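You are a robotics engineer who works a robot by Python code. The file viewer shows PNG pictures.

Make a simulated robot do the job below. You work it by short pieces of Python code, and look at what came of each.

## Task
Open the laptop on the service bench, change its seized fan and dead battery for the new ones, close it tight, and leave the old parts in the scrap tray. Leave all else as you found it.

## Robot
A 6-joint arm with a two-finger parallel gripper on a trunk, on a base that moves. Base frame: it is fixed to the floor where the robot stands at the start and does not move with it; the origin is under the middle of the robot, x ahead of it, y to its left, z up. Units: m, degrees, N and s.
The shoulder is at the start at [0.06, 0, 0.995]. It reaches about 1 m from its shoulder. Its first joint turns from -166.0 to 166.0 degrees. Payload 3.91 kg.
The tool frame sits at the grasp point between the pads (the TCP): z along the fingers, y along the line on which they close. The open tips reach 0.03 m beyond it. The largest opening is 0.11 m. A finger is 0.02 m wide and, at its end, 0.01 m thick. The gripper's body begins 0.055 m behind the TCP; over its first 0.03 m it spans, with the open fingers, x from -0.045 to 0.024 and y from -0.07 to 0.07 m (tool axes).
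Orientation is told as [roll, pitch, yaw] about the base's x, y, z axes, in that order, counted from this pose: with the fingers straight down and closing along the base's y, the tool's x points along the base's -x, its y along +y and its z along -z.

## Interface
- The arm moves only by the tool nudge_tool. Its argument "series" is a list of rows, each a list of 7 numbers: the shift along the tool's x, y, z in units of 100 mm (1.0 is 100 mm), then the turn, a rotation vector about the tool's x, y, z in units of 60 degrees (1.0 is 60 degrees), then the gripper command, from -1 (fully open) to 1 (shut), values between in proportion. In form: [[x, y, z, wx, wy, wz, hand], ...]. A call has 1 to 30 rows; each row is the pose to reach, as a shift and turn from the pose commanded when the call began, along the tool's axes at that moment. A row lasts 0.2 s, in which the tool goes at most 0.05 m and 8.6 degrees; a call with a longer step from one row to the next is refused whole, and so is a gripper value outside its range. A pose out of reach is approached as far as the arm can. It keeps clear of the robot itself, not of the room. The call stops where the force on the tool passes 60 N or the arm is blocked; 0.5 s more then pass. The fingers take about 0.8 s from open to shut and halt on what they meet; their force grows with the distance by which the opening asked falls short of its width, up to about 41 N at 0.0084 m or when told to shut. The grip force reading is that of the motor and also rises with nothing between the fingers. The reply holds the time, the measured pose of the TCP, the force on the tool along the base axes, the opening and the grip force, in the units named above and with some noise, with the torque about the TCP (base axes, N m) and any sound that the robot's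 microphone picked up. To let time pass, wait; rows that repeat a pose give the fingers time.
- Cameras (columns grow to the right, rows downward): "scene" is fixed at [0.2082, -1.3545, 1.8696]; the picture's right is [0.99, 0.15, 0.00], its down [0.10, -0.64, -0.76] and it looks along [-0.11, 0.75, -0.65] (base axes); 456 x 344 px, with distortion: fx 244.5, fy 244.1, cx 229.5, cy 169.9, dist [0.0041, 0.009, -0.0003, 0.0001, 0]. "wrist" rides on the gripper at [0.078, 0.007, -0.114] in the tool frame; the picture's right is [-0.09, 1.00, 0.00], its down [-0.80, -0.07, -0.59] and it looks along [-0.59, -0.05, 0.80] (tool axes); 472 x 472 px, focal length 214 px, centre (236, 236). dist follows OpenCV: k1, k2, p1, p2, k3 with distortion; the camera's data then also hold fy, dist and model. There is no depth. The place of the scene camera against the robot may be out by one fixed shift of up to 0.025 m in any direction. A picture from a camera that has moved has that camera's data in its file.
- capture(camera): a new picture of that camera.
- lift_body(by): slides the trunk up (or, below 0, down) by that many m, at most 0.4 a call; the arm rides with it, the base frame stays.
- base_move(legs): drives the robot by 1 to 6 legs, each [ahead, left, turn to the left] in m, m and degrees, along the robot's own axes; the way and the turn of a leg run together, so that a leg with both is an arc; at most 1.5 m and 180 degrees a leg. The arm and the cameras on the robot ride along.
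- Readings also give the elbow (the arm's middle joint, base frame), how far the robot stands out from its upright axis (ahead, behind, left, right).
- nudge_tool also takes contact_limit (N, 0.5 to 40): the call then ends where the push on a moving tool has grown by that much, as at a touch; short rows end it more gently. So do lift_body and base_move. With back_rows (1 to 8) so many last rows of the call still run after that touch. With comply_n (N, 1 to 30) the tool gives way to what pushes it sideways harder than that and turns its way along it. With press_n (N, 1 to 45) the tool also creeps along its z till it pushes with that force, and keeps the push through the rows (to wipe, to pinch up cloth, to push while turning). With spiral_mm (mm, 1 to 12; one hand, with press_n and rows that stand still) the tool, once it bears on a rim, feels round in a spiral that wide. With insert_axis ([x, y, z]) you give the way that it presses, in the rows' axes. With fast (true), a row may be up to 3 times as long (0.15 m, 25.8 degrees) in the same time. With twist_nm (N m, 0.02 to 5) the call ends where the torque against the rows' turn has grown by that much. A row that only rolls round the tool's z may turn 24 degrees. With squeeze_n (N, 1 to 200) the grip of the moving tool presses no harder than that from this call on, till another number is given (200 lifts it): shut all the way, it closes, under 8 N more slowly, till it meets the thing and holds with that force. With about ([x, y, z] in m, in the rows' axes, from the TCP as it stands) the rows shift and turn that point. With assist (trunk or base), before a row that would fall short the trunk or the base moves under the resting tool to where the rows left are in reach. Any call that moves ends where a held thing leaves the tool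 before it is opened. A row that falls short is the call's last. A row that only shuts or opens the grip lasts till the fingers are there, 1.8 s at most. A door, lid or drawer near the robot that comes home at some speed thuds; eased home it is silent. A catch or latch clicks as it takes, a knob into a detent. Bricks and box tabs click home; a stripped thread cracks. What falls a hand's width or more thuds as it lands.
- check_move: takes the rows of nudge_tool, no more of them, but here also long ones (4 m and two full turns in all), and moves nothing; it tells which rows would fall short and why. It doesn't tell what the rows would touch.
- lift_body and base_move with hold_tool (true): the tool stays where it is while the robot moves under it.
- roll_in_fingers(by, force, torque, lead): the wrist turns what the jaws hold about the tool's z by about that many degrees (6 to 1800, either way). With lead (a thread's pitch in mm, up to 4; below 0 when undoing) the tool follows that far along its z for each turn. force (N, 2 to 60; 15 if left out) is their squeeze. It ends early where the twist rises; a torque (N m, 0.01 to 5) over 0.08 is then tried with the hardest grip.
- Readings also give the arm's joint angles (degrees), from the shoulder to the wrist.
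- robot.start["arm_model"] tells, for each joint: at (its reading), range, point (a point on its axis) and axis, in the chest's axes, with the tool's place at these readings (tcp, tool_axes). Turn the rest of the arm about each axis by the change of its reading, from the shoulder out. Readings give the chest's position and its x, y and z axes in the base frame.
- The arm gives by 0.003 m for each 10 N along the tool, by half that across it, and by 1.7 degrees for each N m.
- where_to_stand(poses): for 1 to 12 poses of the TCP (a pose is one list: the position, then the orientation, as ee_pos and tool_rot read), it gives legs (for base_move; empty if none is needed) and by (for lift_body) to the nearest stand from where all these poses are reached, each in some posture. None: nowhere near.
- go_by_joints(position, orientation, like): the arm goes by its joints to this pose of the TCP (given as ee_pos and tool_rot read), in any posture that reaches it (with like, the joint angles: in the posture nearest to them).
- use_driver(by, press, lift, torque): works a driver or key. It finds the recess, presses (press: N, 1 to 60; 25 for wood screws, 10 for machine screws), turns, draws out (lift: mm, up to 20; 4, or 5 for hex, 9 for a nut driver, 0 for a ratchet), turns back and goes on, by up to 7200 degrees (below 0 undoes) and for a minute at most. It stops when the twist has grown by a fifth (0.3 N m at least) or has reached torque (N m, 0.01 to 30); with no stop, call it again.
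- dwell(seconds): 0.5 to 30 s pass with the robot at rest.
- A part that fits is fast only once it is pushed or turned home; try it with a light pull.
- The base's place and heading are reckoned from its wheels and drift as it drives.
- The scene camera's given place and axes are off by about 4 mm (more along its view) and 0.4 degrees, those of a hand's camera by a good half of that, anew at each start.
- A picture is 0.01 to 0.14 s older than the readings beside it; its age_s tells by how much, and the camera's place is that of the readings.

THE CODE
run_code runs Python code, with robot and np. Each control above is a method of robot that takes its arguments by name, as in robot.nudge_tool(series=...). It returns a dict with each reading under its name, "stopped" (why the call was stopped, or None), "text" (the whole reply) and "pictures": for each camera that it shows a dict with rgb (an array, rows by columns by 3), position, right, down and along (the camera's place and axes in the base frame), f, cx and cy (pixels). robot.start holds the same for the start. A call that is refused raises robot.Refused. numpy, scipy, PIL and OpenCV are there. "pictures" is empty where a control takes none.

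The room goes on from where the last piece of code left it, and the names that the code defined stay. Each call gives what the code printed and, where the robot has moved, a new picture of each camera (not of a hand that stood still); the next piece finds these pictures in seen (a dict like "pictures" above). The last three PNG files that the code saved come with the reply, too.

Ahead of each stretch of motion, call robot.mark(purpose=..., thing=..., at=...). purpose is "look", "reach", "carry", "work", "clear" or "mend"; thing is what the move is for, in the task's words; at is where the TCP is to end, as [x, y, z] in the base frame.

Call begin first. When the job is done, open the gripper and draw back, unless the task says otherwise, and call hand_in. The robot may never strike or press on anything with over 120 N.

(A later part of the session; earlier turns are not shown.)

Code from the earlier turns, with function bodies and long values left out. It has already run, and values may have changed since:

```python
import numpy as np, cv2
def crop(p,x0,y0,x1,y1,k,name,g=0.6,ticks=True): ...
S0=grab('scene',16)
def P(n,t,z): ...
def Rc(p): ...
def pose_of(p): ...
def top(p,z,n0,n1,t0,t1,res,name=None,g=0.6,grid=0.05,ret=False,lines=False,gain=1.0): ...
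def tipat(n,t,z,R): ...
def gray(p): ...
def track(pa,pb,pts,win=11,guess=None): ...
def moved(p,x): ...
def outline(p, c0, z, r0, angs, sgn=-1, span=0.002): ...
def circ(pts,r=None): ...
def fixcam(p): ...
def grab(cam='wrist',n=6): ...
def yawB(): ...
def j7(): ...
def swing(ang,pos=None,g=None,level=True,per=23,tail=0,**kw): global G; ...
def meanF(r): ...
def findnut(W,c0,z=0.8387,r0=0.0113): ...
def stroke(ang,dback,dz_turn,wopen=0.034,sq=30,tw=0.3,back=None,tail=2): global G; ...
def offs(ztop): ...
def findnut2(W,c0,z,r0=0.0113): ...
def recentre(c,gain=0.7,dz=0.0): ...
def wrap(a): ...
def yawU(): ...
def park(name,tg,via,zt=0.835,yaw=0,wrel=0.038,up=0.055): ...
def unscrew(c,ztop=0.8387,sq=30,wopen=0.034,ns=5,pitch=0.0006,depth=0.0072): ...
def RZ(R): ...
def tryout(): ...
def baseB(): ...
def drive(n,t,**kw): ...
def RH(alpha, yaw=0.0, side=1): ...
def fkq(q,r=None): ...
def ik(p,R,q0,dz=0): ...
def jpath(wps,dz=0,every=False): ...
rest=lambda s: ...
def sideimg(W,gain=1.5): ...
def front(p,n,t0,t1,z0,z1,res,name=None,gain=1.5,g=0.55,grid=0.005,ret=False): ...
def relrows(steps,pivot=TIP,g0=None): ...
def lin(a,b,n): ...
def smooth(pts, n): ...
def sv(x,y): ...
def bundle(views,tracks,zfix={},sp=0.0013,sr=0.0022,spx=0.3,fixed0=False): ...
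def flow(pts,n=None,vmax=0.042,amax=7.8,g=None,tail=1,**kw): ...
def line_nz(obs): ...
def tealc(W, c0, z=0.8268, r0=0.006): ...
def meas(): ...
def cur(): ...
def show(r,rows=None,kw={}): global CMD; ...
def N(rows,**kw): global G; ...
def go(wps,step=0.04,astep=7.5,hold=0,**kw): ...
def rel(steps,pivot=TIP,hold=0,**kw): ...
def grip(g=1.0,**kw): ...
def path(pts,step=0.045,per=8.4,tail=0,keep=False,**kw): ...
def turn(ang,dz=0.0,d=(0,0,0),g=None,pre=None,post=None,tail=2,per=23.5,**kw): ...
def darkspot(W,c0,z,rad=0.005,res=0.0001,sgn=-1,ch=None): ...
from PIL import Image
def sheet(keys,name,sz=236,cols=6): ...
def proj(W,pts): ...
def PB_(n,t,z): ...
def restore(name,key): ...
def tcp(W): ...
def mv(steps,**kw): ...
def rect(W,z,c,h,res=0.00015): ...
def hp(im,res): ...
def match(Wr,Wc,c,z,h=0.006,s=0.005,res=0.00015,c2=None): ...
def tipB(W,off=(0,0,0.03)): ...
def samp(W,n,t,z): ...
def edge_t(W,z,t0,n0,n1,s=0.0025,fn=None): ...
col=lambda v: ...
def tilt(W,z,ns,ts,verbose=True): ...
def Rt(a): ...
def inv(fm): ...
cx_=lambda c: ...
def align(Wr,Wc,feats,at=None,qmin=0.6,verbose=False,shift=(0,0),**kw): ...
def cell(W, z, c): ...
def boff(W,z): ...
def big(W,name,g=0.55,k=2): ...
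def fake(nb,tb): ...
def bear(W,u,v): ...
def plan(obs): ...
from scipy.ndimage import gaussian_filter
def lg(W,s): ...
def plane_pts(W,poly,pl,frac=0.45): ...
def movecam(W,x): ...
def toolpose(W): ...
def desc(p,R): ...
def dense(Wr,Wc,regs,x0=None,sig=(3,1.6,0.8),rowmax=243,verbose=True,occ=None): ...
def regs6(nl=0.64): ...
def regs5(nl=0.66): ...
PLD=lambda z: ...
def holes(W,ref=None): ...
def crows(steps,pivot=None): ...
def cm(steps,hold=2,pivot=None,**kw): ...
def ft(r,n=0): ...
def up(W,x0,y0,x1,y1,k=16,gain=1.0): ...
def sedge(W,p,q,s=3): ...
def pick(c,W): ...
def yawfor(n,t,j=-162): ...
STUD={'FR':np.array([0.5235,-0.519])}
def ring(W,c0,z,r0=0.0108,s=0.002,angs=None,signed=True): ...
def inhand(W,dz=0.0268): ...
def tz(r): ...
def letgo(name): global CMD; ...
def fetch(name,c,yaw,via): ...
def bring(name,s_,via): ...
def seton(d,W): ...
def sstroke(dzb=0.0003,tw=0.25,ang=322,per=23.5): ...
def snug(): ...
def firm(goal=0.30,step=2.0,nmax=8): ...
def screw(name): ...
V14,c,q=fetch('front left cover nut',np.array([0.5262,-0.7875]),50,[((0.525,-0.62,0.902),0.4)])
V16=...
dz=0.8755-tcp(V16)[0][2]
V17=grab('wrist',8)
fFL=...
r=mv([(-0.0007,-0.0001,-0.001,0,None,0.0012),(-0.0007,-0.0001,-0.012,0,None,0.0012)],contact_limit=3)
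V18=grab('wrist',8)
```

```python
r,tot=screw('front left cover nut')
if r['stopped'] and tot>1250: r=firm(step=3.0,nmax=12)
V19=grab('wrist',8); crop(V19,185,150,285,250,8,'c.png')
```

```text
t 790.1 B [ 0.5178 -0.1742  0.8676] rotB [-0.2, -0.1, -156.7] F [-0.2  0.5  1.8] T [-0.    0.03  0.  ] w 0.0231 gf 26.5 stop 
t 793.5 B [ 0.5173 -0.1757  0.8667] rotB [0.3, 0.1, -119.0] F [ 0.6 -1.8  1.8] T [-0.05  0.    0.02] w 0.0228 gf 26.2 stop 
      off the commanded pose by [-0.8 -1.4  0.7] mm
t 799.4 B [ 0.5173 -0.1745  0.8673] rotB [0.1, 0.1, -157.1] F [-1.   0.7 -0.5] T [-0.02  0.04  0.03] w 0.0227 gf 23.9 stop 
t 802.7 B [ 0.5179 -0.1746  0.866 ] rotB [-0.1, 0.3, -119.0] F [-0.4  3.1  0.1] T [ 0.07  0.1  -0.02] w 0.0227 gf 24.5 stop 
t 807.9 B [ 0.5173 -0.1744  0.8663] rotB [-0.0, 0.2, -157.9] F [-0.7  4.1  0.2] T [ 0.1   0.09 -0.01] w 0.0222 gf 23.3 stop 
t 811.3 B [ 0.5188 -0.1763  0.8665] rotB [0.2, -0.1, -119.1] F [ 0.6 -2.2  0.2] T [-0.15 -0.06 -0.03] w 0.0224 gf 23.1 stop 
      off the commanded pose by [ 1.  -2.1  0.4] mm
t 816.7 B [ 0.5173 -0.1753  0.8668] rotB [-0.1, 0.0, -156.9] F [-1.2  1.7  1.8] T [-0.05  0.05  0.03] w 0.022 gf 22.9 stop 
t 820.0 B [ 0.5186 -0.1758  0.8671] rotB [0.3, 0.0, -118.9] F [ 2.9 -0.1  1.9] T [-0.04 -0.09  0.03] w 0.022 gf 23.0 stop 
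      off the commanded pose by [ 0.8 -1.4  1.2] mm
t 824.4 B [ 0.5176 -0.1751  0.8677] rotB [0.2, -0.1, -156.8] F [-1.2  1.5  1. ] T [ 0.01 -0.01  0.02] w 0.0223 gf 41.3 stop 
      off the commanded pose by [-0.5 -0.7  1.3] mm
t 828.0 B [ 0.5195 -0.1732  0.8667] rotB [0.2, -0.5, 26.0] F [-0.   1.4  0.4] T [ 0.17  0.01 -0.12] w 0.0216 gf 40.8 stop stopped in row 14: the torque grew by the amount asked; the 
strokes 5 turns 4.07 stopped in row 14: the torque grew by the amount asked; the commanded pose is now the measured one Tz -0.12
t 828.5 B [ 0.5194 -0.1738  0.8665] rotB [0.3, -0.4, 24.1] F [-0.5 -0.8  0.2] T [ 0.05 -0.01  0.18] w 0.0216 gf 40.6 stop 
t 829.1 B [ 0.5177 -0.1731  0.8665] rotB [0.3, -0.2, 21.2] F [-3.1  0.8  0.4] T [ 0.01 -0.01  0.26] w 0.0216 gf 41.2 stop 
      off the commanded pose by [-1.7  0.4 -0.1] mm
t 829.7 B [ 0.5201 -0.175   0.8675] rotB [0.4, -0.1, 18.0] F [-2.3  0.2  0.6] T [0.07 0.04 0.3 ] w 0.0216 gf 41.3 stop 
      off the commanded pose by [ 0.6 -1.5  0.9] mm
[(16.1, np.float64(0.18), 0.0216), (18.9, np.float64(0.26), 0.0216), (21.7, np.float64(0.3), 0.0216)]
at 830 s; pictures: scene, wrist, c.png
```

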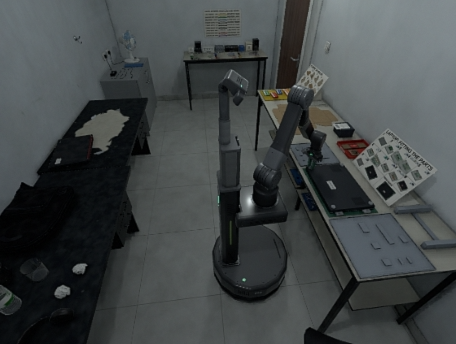

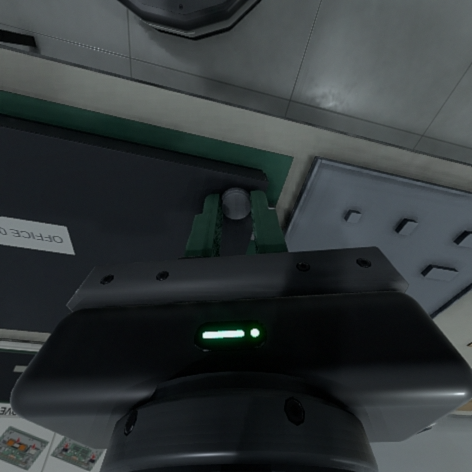

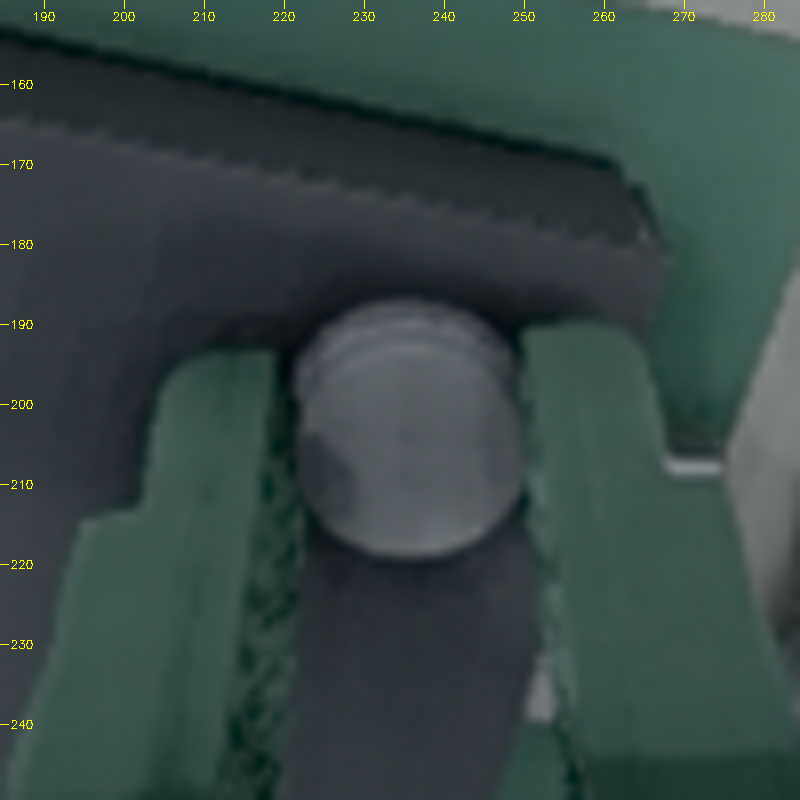

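```python
letgo('front left cover nut')
robot.mark(purpose='clear',thing='laptop',at=list(P(0.56,-0.30,1.06)))
r=flow([((0.523,-0.19,0.94),14),((0.56,-0.30,1.06),0)],g=-1.0,tail=2)
E1=grab('wrist',12); Se=grab('scene',30)
top(E1,0.835,0.46,0.82,-0.60,-0.08,0.0004,'a.png',grid=0.02,gain=1.6)
im=np.vstack([up(W_,270,115,445,285,k=4) for W_ in (S0,Se)]); Image.fromarray((255*(np.clip(im,0,255)/255)**0.6).astype(np.uint8)).save('b.png')
big(E1,'c.png')
```

```text
t 831.0 B [ 0.5178 -0.1744  0.891 ] rotB [-0.4, -0.2, 17.5] F [ 0.   0.1 -0.1] T [ 0.02  0.02 -0.02] w 0.0358 gf 0.0 stop 
      off the commanded pose by [-2.3  0.6 -0.5] mm
t 833.7 B [ 0.5562 -0.2973  1.0584] rotB [0.1, -0.4, -0.6] F [-0.  0.  0.] T [-0.01  0.03  0.02] w 0.1096 gf 0.0 stop 
      off the commanded pose by [-3.8  2.7 -1.6] mm
at 834 s; pictures: scene, wrist, a.png, b.png, c.png
```

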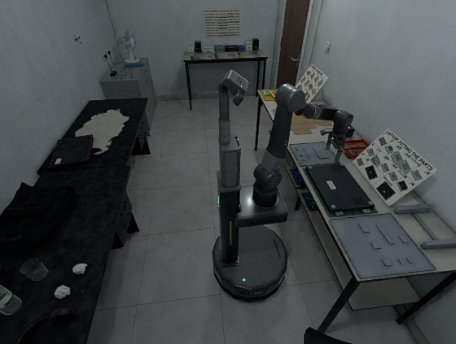

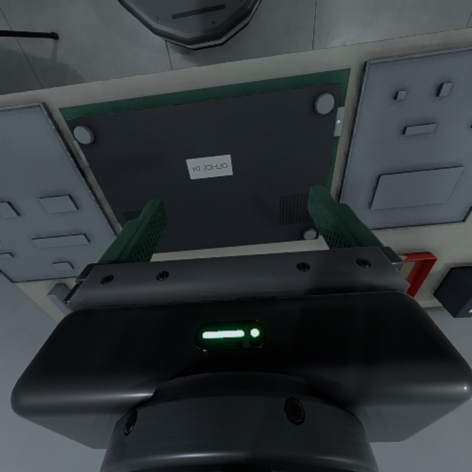

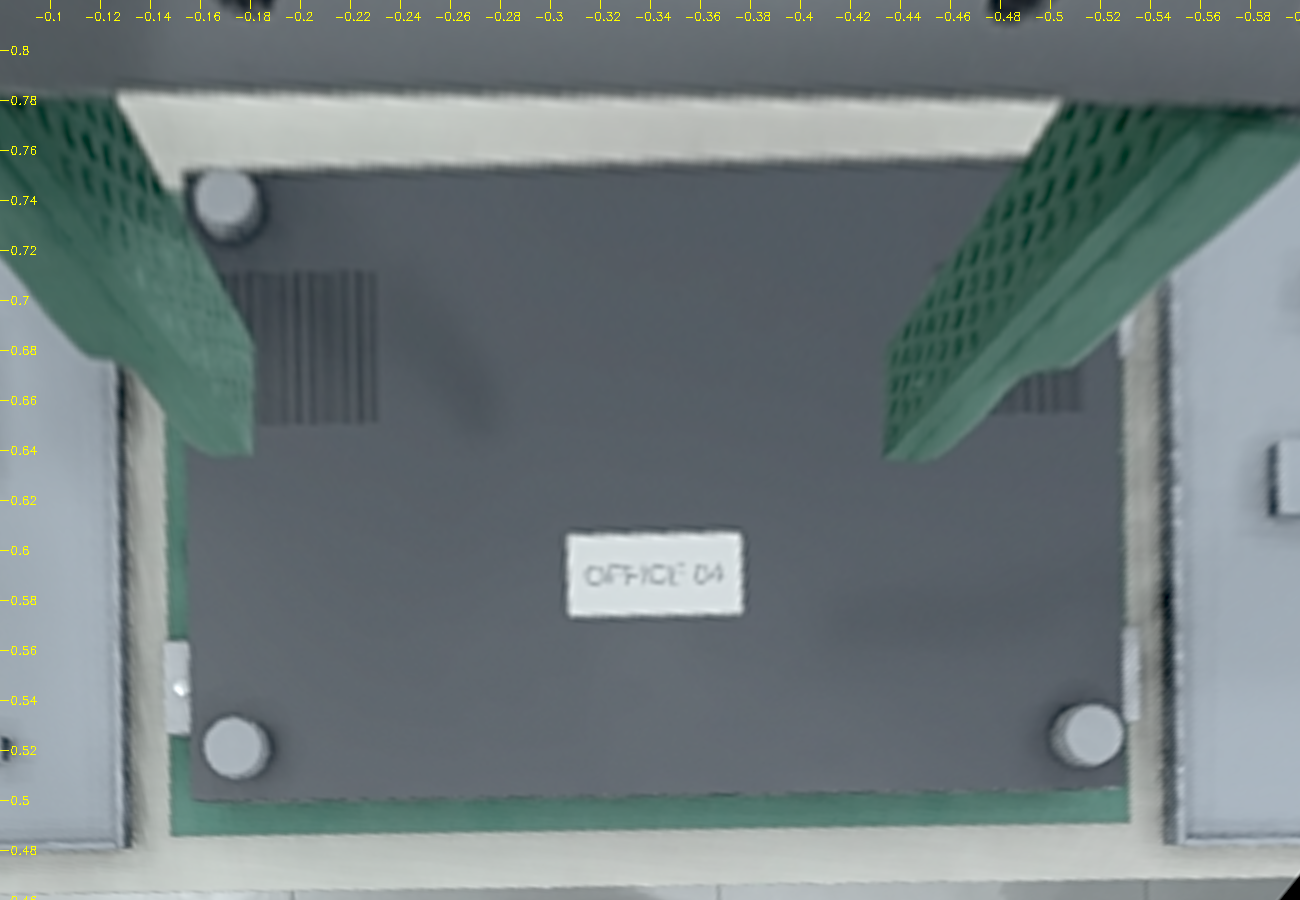

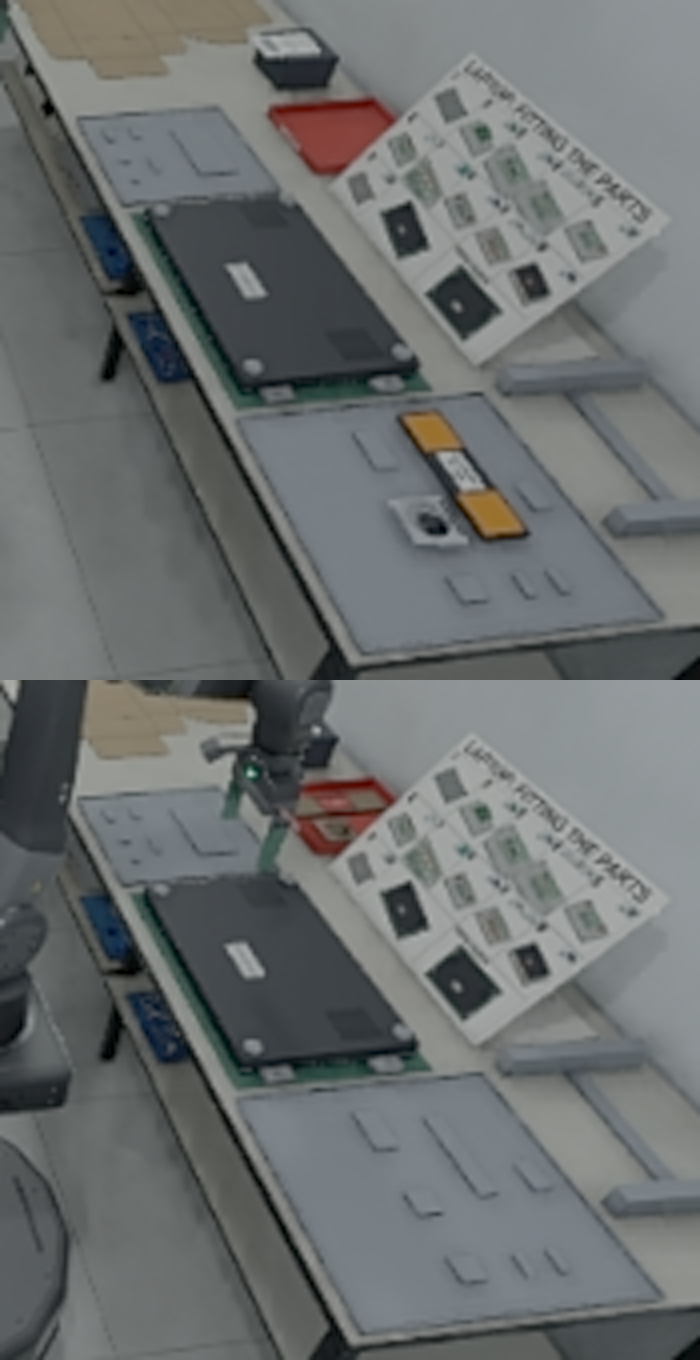

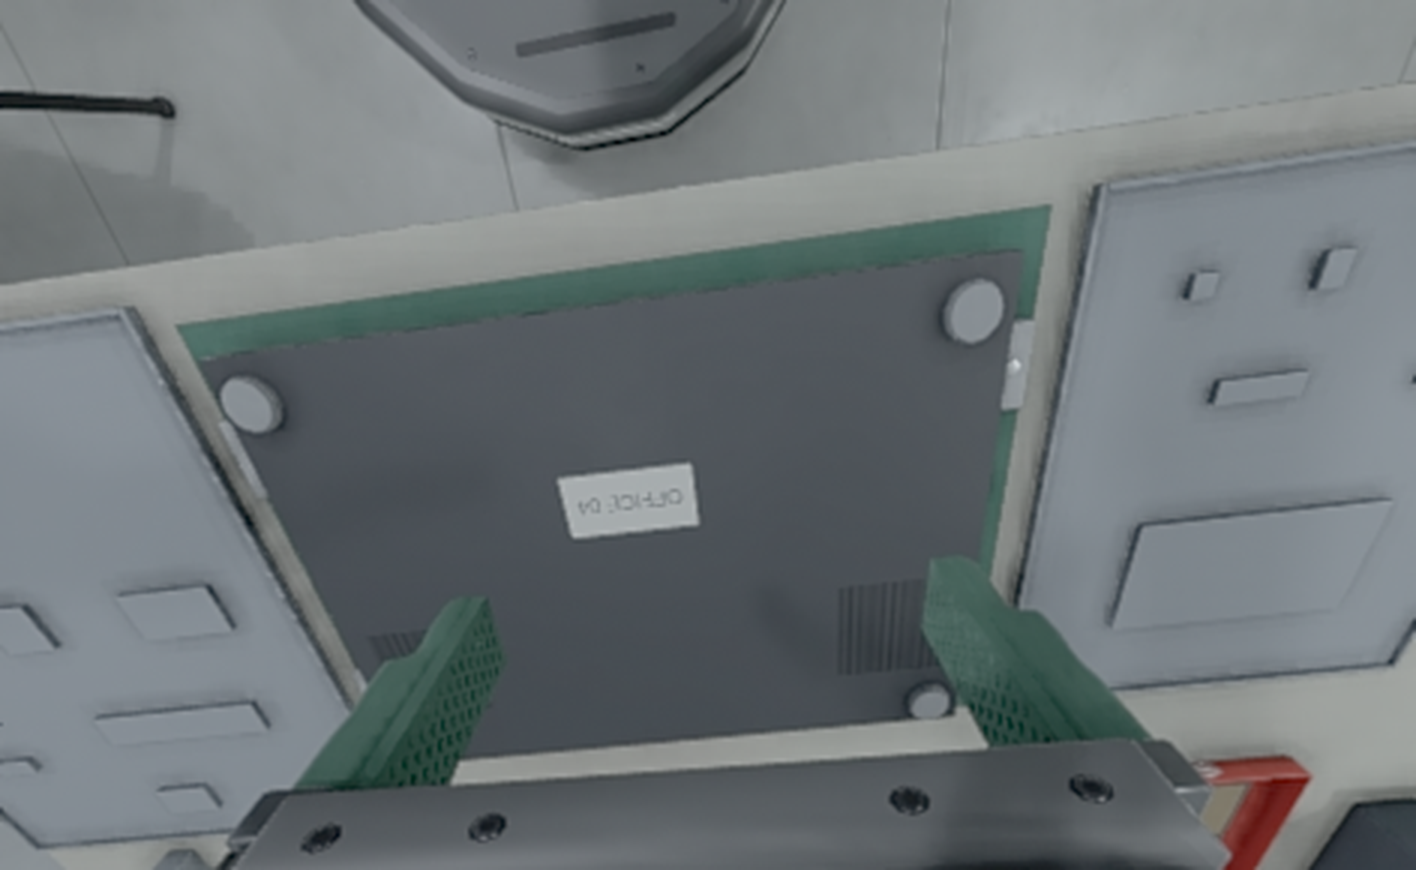

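```python
a=np.asarray(S0['rgb'],float); b=np.asarray(Se['rgb'],float); b=b*np.median(a,(0,1))/np.median(b,(0,1))
dlt=gaussian_filter(np.abs(a-b).mean(-1),0.7)
im=np.hstack([255*(np.clip(b,0,255)/255)**0.6,np.repeat(np.clip(dlt*10,0,255)[...,None],3,2)]).astype(np.uint8)
Image.fromarray(im).resize((im.shape[1]*2-200,im.shape[0]*2-75),Image.LANCZOS).save('a.png')
for nm,(u,v) in {'FR':(333,206),'BR':(370,202),'FL':(310,167),'BL':(341,165)}.items():
    def cen(I):
        w=I[v-4:v+4,u-4:u+5].mean(-1); w=np.clip(w-np.median(w)-5,0,None); yy,xx=np.mgrid[:8,:9]; return np.array([(w*xx).sum(),(w*yy).sum()])/w.sum()
    print(nm,np.round(cen(b)-cen(a),2),'px')
```

```text
FR [0.01 0.03] px
BR [ 0.14 -0.02] px
FL [0.1  0.15] px
BL [0.27 0.13] px
at 834 s; pictures: a.png
```

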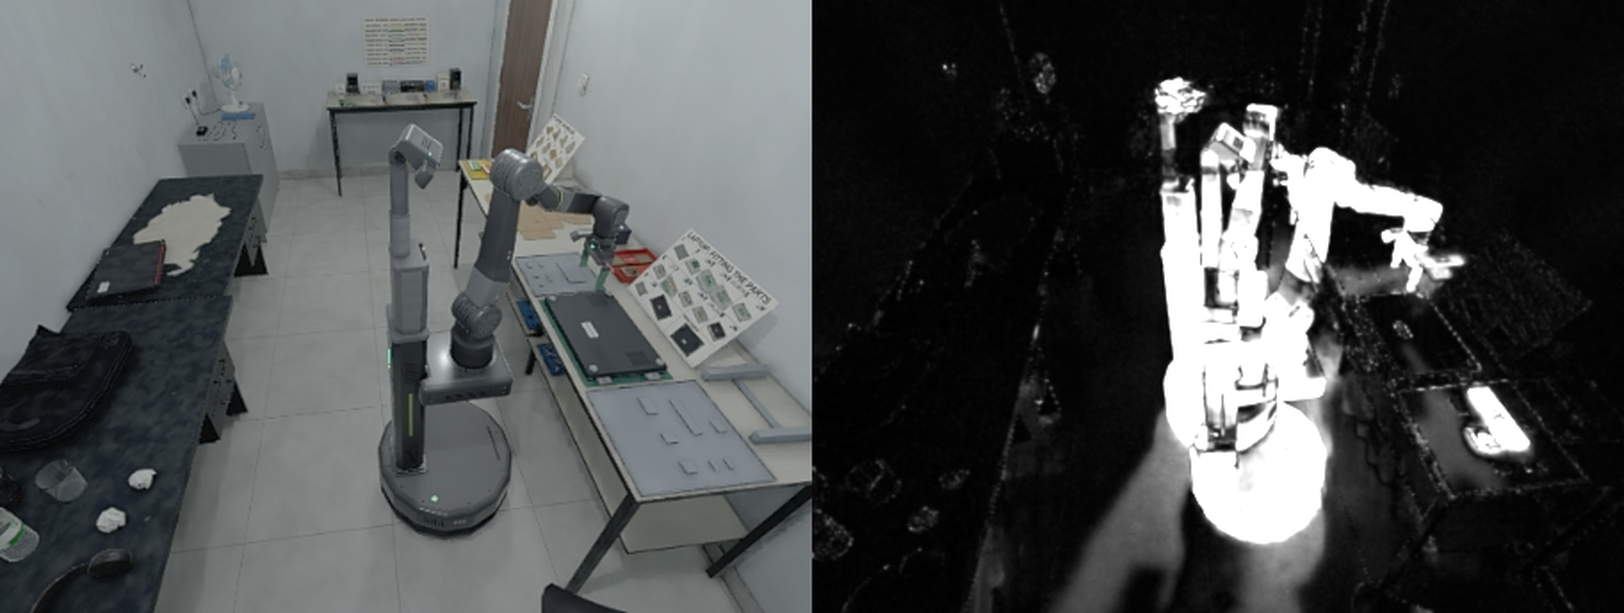

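Request:
hand_in()

```text
Handed in.
```

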